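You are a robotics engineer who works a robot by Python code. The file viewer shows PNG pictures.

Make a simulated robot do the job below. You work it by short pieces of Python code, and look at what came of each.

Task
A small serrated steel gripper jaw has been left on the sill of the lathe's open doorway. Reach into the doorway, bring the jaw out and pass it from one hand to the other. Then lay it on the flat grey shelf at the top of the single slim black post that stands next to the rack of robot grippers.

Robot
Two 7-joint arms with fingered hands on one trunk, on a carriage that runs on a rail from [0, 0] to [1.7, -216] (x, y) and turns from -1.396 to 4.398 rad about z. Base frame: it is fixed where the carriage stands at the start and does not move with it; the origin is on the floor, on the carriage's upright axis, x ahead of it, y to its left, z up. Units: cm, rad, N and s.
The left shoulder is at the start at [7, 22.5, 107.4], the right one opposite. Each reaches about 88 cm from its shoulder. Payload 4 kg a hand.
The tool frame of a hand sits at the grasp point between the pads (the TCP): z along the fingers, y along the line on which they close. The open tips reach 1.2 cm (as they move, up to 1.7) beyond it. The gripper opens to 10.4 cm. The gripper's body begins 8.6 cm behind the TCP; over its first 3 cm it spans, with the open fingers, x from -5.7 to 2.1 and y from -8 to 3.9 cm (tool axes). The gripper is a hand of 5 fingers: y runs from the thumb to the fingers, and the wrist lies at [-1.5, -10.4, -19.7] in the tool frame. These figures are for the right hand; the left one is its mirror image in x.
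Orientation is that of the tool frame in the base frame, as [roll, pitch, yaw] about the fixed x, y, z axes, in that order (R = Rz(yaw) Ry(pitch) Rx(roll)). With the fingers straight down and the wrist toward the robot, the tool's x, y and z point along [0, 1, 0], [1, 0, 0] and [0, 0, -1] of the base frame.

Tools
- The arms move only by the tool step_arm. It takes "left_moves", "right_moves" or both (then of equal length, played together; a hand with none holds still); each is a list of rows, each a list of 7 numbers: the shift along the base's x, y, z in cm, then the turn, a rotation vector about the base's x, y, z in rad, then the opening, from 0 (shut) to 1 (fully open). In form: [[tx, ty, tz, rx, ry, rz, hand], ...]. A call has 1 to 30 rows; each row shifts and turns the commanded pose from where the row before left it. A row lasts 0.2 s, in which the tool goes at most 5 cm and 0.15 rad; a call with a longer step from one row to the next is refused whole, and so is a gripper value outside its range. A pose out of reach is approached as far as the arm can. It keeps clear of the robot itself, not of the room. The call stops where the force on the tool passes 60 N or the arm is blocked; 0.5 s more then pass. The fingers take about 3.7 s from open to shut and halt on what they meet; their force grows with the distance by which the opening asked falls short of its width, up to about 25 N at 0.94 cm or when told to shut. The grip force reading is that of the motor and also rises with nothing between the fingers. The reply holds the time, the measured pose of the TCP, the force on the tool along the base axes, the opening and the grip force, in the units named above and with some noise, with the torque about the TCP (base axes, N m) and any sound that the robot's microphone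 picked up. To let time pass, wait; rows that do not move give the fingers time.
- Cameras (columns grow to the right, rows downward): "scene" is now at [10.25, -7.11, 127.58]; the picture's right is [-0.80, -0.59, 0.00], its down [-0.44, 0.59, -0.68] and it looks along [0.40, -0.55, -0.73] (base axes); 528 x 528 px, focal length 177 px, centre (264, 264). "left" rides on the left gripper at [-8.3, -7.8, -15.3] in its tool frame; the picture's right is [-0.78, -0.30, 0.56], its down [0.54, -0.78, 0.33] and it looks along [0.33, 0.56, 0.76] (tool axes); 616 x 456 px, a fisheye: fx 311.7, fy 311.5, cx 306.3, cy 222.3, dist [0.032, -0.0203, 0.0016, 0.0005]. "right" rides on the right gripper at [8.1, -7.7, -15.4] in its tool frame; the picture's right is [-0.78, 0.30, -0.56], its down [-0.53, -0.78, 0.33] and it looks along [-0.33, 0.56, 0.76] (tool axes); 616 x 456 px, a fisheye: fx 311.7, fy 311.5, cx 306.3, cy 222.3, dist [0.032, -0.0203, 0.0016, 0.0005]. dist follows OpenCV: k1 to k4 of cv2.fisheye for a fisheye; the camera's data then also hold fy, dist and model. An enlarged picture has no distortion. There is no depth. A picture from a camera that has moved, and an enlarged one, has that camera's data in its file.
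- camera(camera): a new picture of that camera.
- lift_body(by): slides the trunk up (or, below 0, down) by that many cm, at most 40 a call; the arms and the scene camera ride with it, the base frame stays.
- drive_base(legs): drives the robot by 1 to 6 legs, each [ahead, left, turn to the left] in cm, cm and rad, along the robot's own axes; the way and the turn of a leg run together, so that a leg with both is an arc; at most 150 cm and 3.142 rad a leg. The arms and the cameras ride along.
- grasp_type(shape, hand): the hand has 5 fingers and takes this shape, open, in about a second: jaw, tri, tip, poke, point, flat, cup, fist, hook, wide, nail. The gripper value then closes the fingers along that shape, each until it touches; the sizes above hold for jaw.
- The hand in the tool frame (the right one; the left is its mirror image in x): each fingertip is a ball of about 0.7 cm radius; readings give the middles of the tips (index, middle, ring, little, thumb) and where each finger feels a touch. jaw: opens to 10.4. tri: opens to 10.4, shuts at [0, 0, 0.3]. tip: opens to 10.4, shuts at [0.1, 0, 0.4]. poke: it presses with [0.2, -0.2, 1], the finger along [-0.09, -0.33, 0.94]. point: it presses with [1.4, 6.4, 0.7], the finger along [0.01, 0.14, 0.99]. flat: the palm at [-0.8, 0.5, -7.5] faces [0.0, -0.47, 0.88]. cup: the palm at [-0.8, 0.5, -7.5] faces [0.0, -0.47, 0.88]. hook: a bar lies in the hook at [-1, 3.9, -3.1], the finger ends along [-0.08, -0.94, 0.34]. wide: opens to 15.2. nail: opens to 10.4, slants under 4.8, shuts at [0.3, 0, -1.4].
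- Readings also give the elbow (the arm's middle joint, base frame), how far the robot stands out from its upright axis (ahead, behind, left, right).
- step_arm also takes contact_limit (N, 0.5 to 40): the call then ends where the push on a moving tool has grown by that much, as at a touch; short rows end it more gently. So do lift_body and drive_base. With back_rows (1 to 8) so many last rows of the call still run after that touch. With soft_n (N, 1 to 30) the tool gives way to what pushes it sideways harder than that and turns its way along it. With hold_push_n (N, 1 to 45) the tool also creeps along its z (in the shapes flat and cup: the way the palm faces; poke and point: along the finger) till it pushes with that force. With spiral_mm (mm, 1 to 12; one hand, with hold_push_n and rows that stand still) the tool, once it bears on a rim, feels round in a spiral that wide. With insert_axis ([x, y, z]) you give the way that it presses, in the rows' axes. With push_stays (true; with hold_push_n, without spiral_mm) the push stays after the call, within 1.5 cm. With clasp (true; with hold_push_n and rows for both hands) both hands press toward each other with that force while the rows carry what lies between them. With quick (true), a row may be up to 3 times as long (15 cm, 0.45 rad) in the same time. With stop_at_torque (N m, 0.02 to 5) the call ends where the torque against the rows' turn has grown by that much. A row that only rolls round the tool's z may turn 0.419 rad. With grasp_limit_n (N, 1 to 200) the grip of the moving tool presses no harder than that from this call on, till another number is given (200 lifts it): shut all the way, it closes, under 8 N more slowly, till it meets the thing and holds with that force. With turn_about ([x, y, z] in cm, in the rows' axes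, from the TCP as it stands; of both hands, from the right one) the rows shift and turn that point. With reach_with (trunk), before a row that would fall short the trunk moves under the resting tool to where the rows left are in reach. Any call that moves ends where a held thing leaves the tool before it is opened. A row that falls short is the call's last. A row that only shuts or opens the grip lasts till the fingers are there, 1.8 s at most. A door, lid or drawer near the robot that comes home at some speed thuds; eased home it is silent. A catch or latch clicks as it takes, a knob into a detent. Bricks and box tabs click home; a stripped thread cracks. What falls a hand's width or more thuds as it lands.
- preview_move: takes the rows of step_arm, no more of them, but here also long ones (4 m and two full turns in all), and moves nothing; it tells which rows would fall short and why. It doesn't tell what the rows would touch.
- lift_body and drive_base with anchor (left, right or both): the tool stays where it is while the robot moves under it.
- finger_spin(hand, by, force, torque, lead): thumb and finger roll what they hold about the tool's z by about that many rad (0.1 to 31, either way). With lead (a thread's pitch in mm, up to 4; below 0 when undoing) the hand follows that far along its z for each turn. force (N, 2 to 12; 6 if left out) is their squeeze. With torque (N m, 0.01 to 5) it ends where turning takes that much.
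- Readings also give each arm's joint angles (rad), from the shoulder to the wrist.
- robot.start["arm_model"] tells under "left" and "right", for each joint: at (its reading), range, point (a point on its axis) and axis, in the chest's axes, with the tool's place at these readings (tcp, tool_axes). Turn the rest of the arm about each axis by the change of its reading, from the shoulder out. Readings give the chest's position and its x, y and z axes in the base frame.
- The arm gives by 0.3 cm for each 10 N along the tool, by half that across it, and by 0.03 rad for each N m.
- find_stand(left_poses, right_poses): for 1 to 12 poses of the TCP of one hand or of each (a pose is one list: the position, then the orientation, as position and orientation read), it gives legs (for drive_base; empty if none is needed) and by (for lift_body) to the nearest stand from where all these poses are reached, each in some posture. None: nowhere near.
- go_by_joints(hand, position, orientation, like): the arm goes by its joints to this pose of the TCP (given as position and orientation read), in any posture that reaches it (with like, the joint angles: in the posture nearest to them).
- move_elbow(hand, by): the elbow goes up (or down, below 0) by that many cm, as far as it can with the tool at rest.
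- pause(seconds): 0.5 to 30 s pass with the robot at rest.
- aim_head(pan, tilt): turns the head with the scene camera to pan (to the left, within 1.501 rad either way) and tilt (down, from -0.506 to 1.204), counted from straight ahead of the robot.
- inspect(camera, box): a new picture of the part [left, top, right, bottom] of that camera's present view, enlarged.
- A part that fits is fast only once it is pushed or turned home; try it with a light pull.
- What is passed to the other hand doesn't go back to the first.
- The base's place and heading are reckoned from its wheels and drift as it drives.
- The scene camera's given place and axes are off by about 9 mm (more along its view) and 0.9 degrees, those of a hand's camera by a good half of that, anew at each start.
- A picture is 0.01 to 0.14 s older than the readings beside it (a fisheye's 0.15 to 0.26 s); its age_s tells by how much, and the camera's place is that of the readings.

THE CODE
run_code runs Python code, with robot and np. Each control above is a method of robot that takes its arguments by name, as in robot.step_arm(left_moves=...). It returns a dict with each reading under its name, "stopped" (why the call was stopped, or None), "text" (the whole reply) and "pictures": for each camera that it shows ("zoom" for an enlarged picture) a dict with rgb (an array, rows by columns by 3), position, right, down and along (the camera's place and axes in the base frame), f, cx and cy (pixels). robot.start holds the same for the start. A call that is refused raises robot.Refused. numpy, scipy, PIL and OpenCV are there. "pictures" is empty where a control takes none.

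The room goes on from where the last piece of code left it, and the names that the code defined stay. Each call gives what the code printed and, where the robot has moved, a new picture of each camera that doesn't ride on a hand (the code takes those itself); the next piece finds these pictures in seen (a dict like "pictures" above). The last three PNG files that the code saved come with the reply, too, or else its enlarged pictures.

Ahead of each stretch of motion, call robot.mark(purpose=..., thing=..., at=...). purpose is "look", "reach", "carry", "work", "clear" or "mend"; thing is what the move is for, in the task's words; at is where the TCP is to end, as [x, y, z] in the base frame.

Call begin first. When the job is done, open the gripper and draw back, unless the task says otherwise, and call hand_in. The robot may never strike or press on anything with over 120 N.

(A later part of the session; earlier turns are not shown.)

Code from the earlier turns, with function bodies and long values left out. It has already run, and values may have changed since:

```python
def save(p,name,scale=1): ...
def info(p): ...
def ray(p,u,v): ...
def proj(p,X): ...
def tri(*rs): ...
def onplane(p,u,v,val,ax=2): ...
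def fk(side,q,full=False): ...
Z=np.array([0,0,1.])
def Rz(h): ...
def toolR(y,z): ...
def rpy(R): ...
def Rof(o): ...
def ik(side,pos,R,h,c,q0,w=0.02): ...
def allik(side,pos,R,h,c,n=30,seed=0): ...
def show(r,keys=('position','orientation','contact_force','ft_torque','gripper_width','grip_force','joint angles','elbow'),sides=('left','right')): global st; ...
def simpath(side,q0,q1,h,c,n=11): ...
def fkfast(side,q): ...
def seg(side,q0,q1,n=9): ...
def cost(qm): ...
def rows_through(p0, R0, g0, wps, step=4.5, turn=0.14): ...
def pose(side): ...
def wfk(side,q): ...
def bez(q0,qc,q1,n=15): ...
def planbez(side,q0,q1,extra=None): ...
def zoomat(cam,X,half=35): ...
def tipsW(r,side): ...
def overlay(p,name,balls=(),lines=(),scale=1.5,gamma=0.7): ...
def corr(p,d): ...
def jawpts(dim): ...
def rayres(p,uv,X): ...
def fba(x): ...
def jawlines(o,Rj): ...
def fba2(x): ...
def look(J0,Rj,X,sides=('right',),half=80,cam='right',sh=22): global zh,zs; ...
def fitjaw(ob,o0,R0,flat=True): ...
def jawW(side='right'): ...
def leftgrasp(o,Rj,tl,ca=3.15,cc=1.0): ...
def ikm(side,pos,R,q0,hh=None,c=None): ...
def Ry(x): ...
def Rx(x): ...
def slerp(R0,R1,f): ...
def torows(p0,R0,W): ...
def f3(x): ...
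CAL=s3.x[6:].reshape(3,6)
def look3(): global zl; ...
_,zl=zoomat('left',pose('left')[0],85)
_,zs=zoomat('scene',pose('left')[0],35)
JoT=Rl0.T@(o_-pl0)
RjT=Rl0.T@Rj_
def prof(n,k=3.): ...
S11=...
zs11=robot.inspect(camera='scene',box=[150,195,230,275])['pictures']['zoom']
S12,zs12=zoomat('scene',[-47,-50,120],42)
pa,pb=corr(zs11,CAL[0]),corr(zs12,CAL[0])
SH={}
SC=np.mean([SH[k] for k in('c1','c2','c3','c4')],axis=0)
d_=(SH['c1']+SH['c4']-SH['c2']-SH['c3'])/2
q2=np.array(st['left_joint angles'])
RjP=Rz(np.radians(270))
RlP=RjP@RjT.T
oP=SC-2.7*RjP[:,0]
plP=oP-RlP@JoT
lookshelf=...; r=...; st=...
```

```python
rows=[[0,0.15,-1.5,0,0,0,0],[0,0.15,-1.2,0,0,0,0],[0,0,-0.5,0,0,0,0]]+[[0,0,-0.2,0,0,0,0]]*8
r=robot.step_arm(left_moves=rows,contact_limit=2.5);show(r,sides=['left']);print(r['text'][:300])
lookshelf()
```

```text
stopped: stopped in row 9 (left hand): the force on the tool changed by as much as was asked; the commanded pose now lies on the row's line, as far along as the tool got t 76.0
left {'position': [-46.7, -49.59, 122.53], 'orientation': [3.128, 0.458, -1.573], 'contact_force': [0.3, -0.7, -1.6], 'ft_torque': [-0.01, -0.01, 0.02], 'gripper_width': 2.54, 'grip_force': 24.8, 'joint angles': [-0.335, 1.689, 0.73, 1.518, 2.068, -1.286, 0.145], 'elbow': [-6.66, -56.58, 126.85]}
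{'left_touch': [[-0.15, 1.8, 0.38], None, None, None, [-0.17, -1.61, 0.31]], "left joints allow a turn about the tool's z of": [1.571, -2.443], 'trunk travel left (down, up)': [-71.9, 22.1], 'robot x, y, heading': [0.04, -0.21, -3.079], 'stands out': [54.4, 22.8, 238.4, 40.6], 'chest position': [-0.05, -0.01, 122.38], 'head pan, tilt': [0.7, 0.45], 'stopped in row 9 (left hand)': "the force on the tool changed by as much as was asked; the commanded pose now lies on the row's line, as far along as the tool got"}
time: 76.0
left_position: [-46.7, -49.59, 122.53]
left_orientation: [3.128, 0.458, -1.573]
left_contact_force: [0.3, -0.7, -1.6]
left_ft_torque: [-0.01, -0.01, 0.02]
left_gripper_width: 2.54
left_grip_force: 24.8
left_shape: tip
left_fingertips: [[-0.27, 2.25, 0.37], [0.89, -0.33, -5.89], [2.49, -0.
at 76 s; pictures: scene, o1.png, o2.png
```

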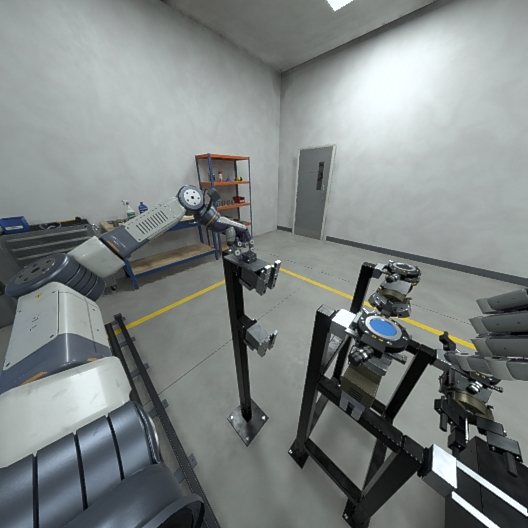

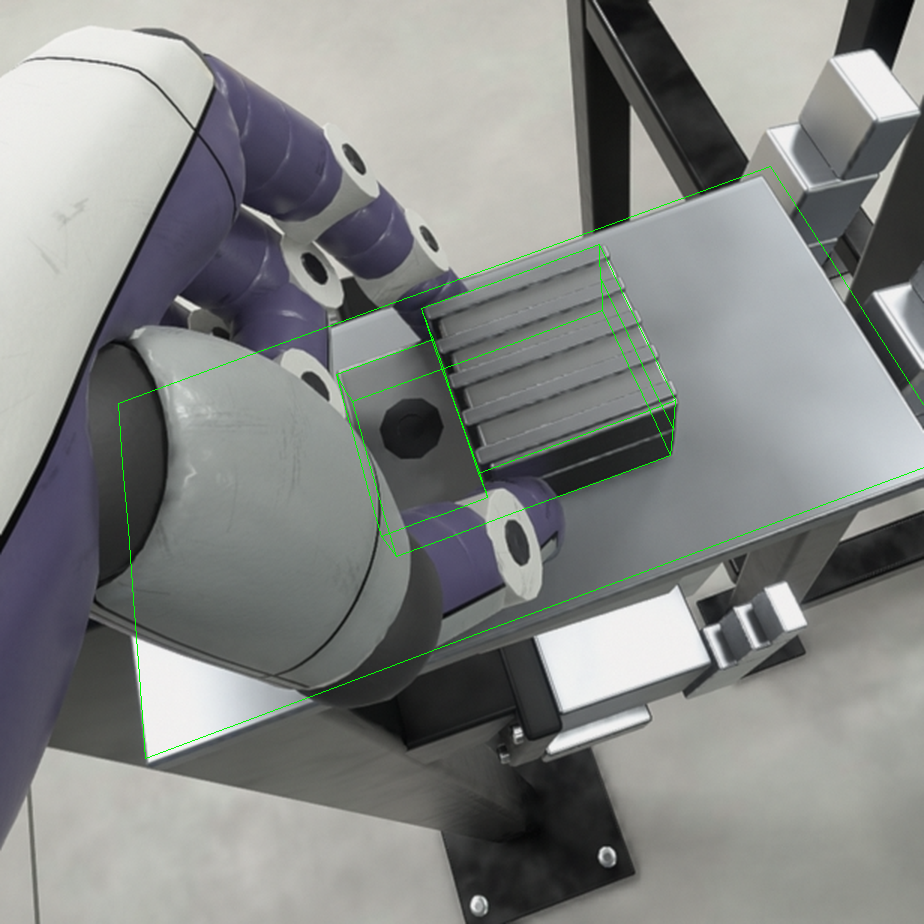

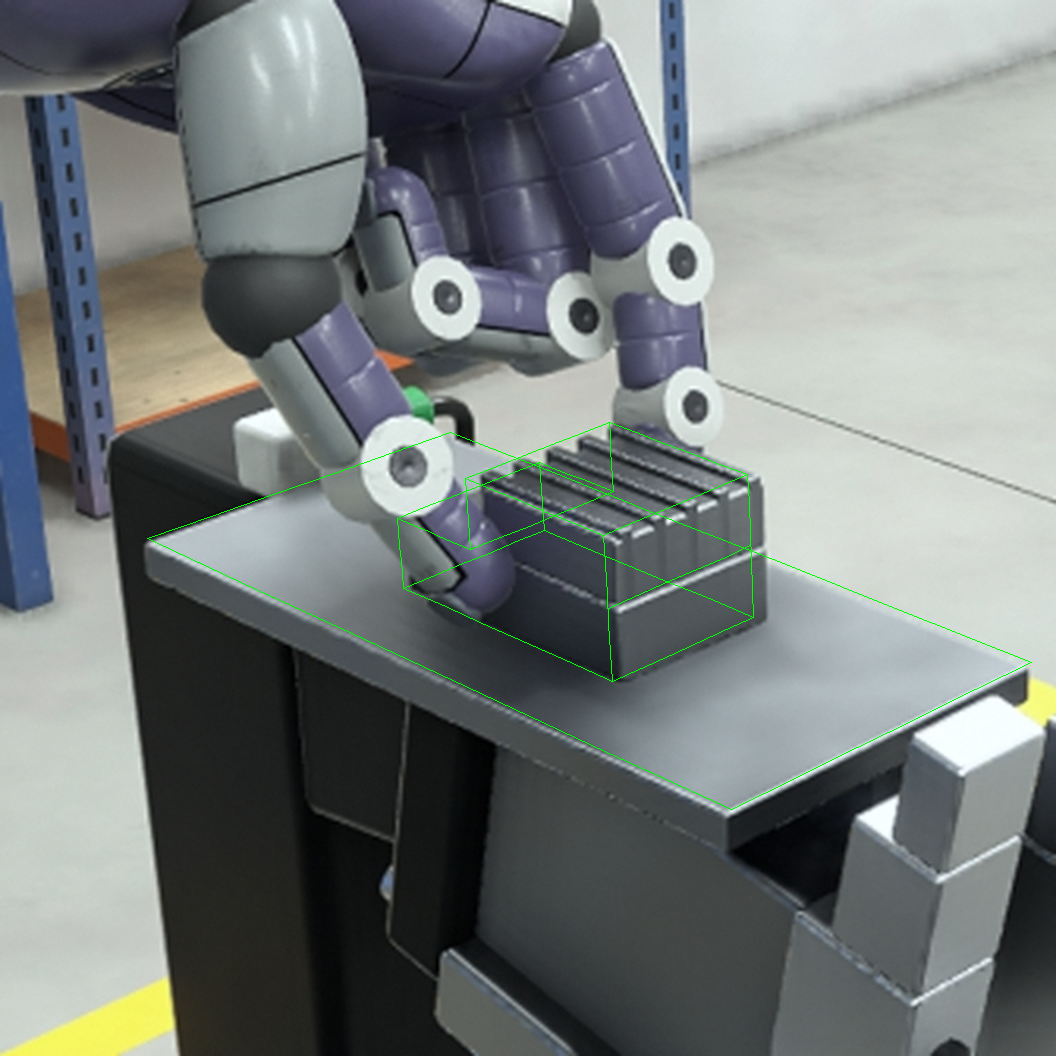

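```python
r=robot.step_arm(left_moves=[[0,0,-0.07,0,0,0,0],[0]*7,[0]*7]);print(r['left_mean force'],r['left_position'],r['stopped']);st=r
pl0,Rl0=pose('left');oEnd,RjEnd=jawW('left')
if r['left_mean force'][2]>-2.0:
    robot.mark(purpose='clear',thing='gripper jaw on the grey shelf',at=(pl0+np.array([9,4,15])).tolist())
    rows=[[0,0,0,0,0,0,0.48],[0,0,0.7,0,0,0,0.5],[0,0,1.8,0,0,0,0.55],[0.5,0.2,2.8,0,0,0,0.62],[1.5,0.7,3,0,0,0,0.7],[2.2,1,2.8,0,0,0,0.78],[2.4,1,2.2,0,0,0,0.86],[1.6,0.7,1.2,0,0,0,0.94],[0.8,0.4,0.5,0,0,0,1]]
    r=robot.step_arm(left_moves=rows);show(r)
    Lf,zl=zoomat('left',SC,80);Sf,zs=zoomat('scene',SC+2*Z,28);save(zl,'o1.png',1.5);save(zs,'o2.png',2);save(Sf,'o3.png',2)
```

```text
[-0.38, -0.2, -0.45] [-46.66, -49.54, 122.51] None
stopped: None t 79.5
left {'position': [-37.63, -45.32, 137.46], 'orientation': [3.124, 0.46, -1.575], 'contact_force': [0.2, -0.9, 0.8], 'ft_torque': [-0.03, -0.01, -0.01], 'gripper_width': 10.31, 'grip_force': 0.0, 'joint angles': [-0.021, 1.782, 0.838, 1.532, 2.124, -1.632, 0.393], 'elbow': [-5.2, -56.11, 131.09]}
right {'position': [-40.19, -0.39, 127.28], 'orientation': [-3.118, 0.687, 1.134], 'contact_force': [-0.3, 0.4, -0.7], 'ft_torque': [-0.02, -0.02, 0.01], 'gripper_width': 5.02, 'grip_force': 0.1, 'joint angles': [1.33, 0.353, -0.494, 1.868, 2.012, -1.74, -1.22], 'elbow': [-40.47, 30.76, 116.38]}
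{"left joints allow a turn about the tool's z of": [1.396, -1.92], 'trunk travel left (down, up)': [-71.9, 22.1], 'robot x, y, heading': [0.05, -0.21, -3.079], 'stands out': [48.1, 22.8, 238.4, 40.6], 'chest position': [-0.02, -0.0, 122.38], 'head pan, tilt': [0.7, 0.45]}
at 80 s; pictures: scene, o1.png, o2.png, o3.png
```

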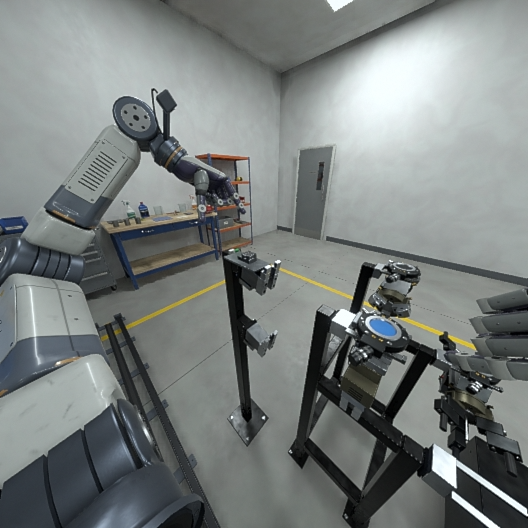

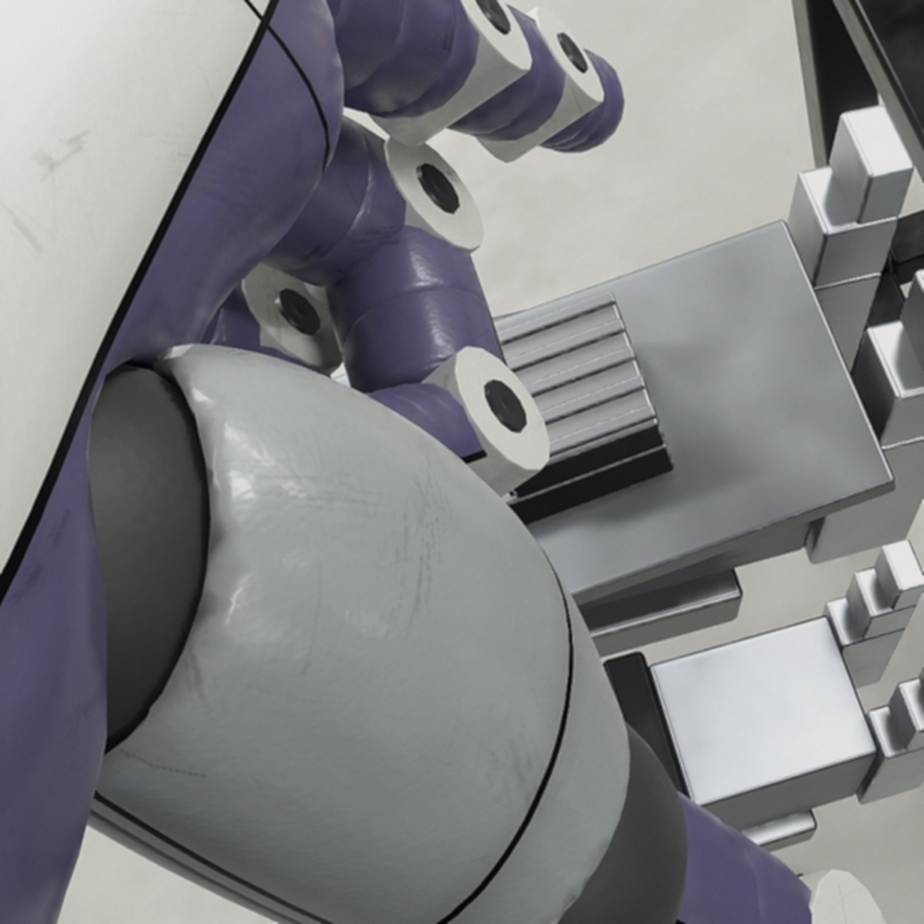

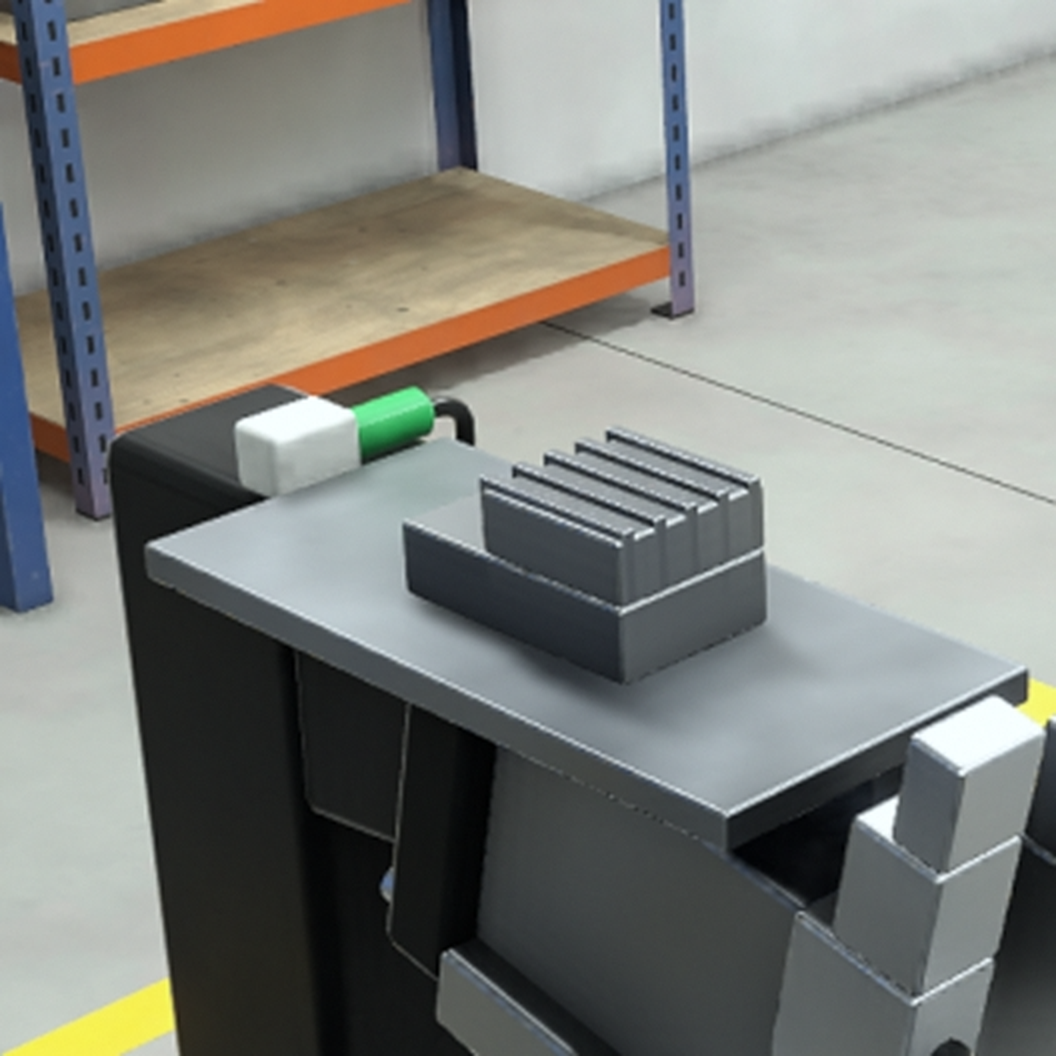

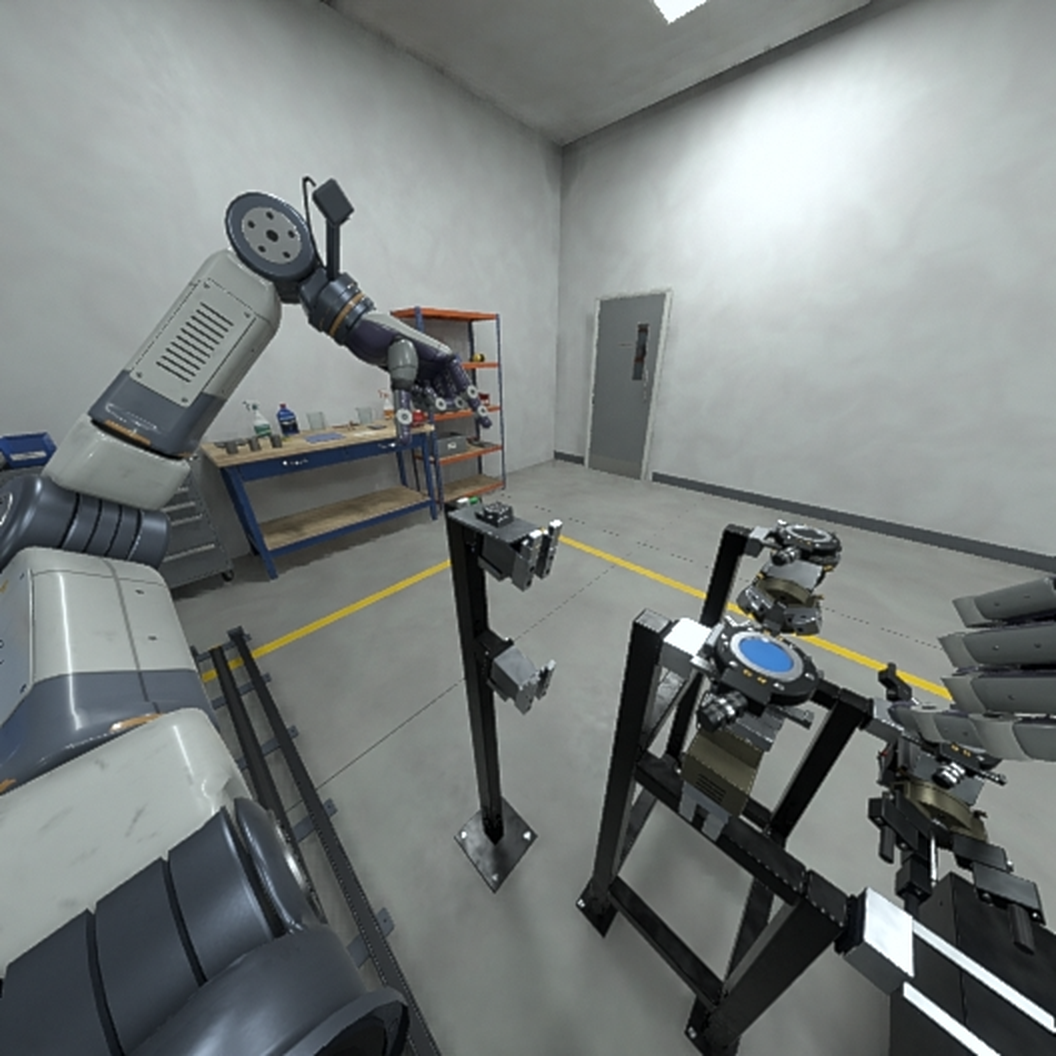

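```python
zsA=zs;r=robot.pause(seconds=1.5);print(r['left_mean force'],r['right_mean force'])
Sf,zs=zoomat('scene',SC+2*Z,28);save(zs,'o2.png',2)
```

```text
[-0.1, -0.1, -0.15] [0.03, -0.25, -0.03]
at 81 s; pictures: scene, o2.png
```

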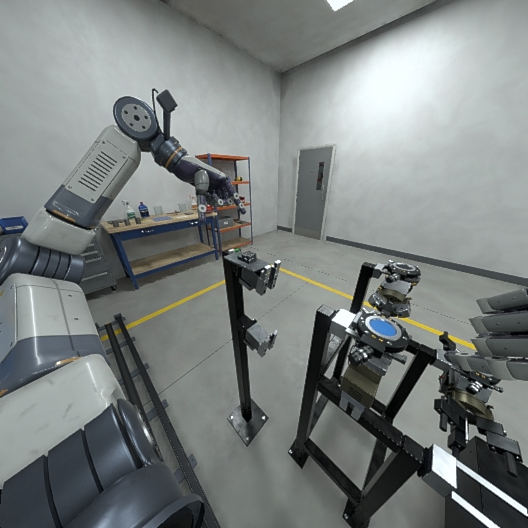

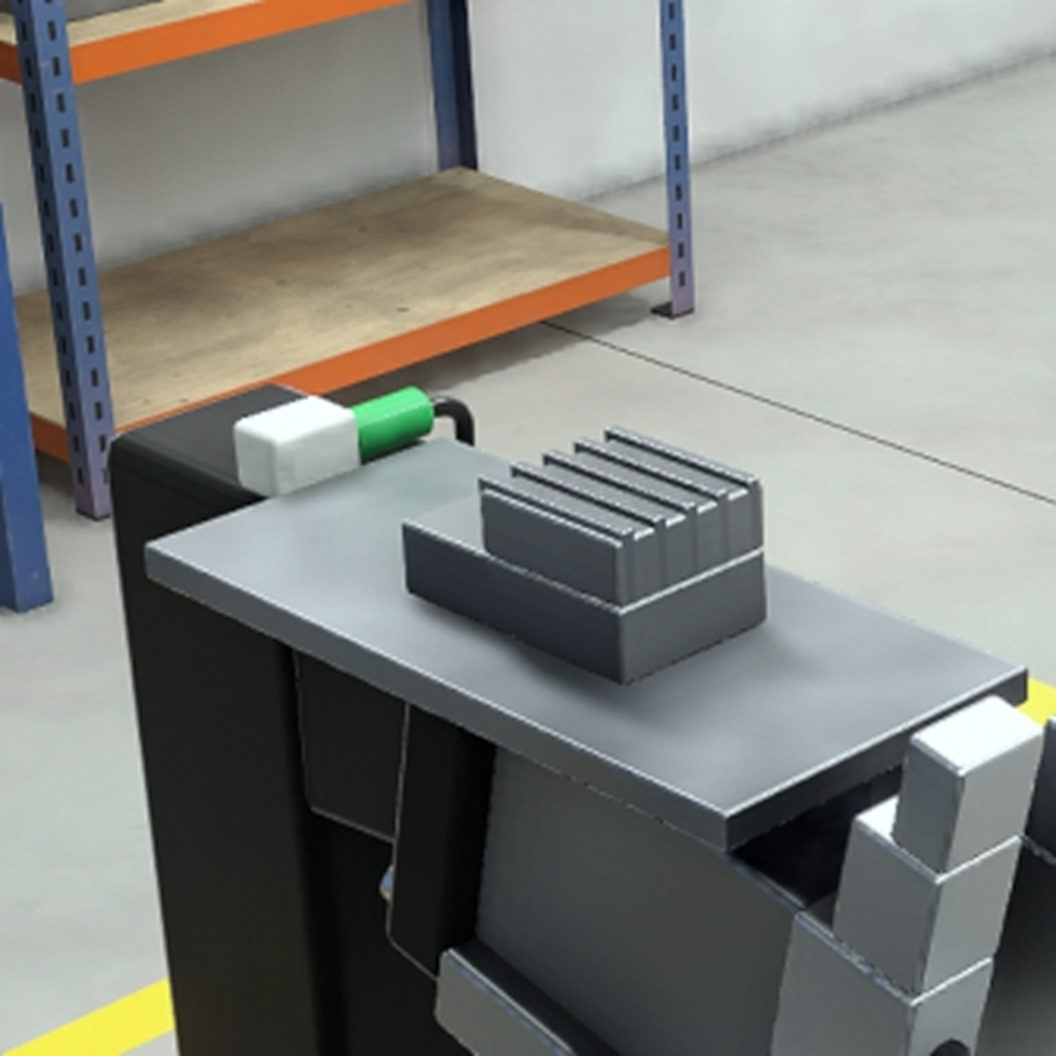

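Request:
hand_in()

```text
Handed in.
```

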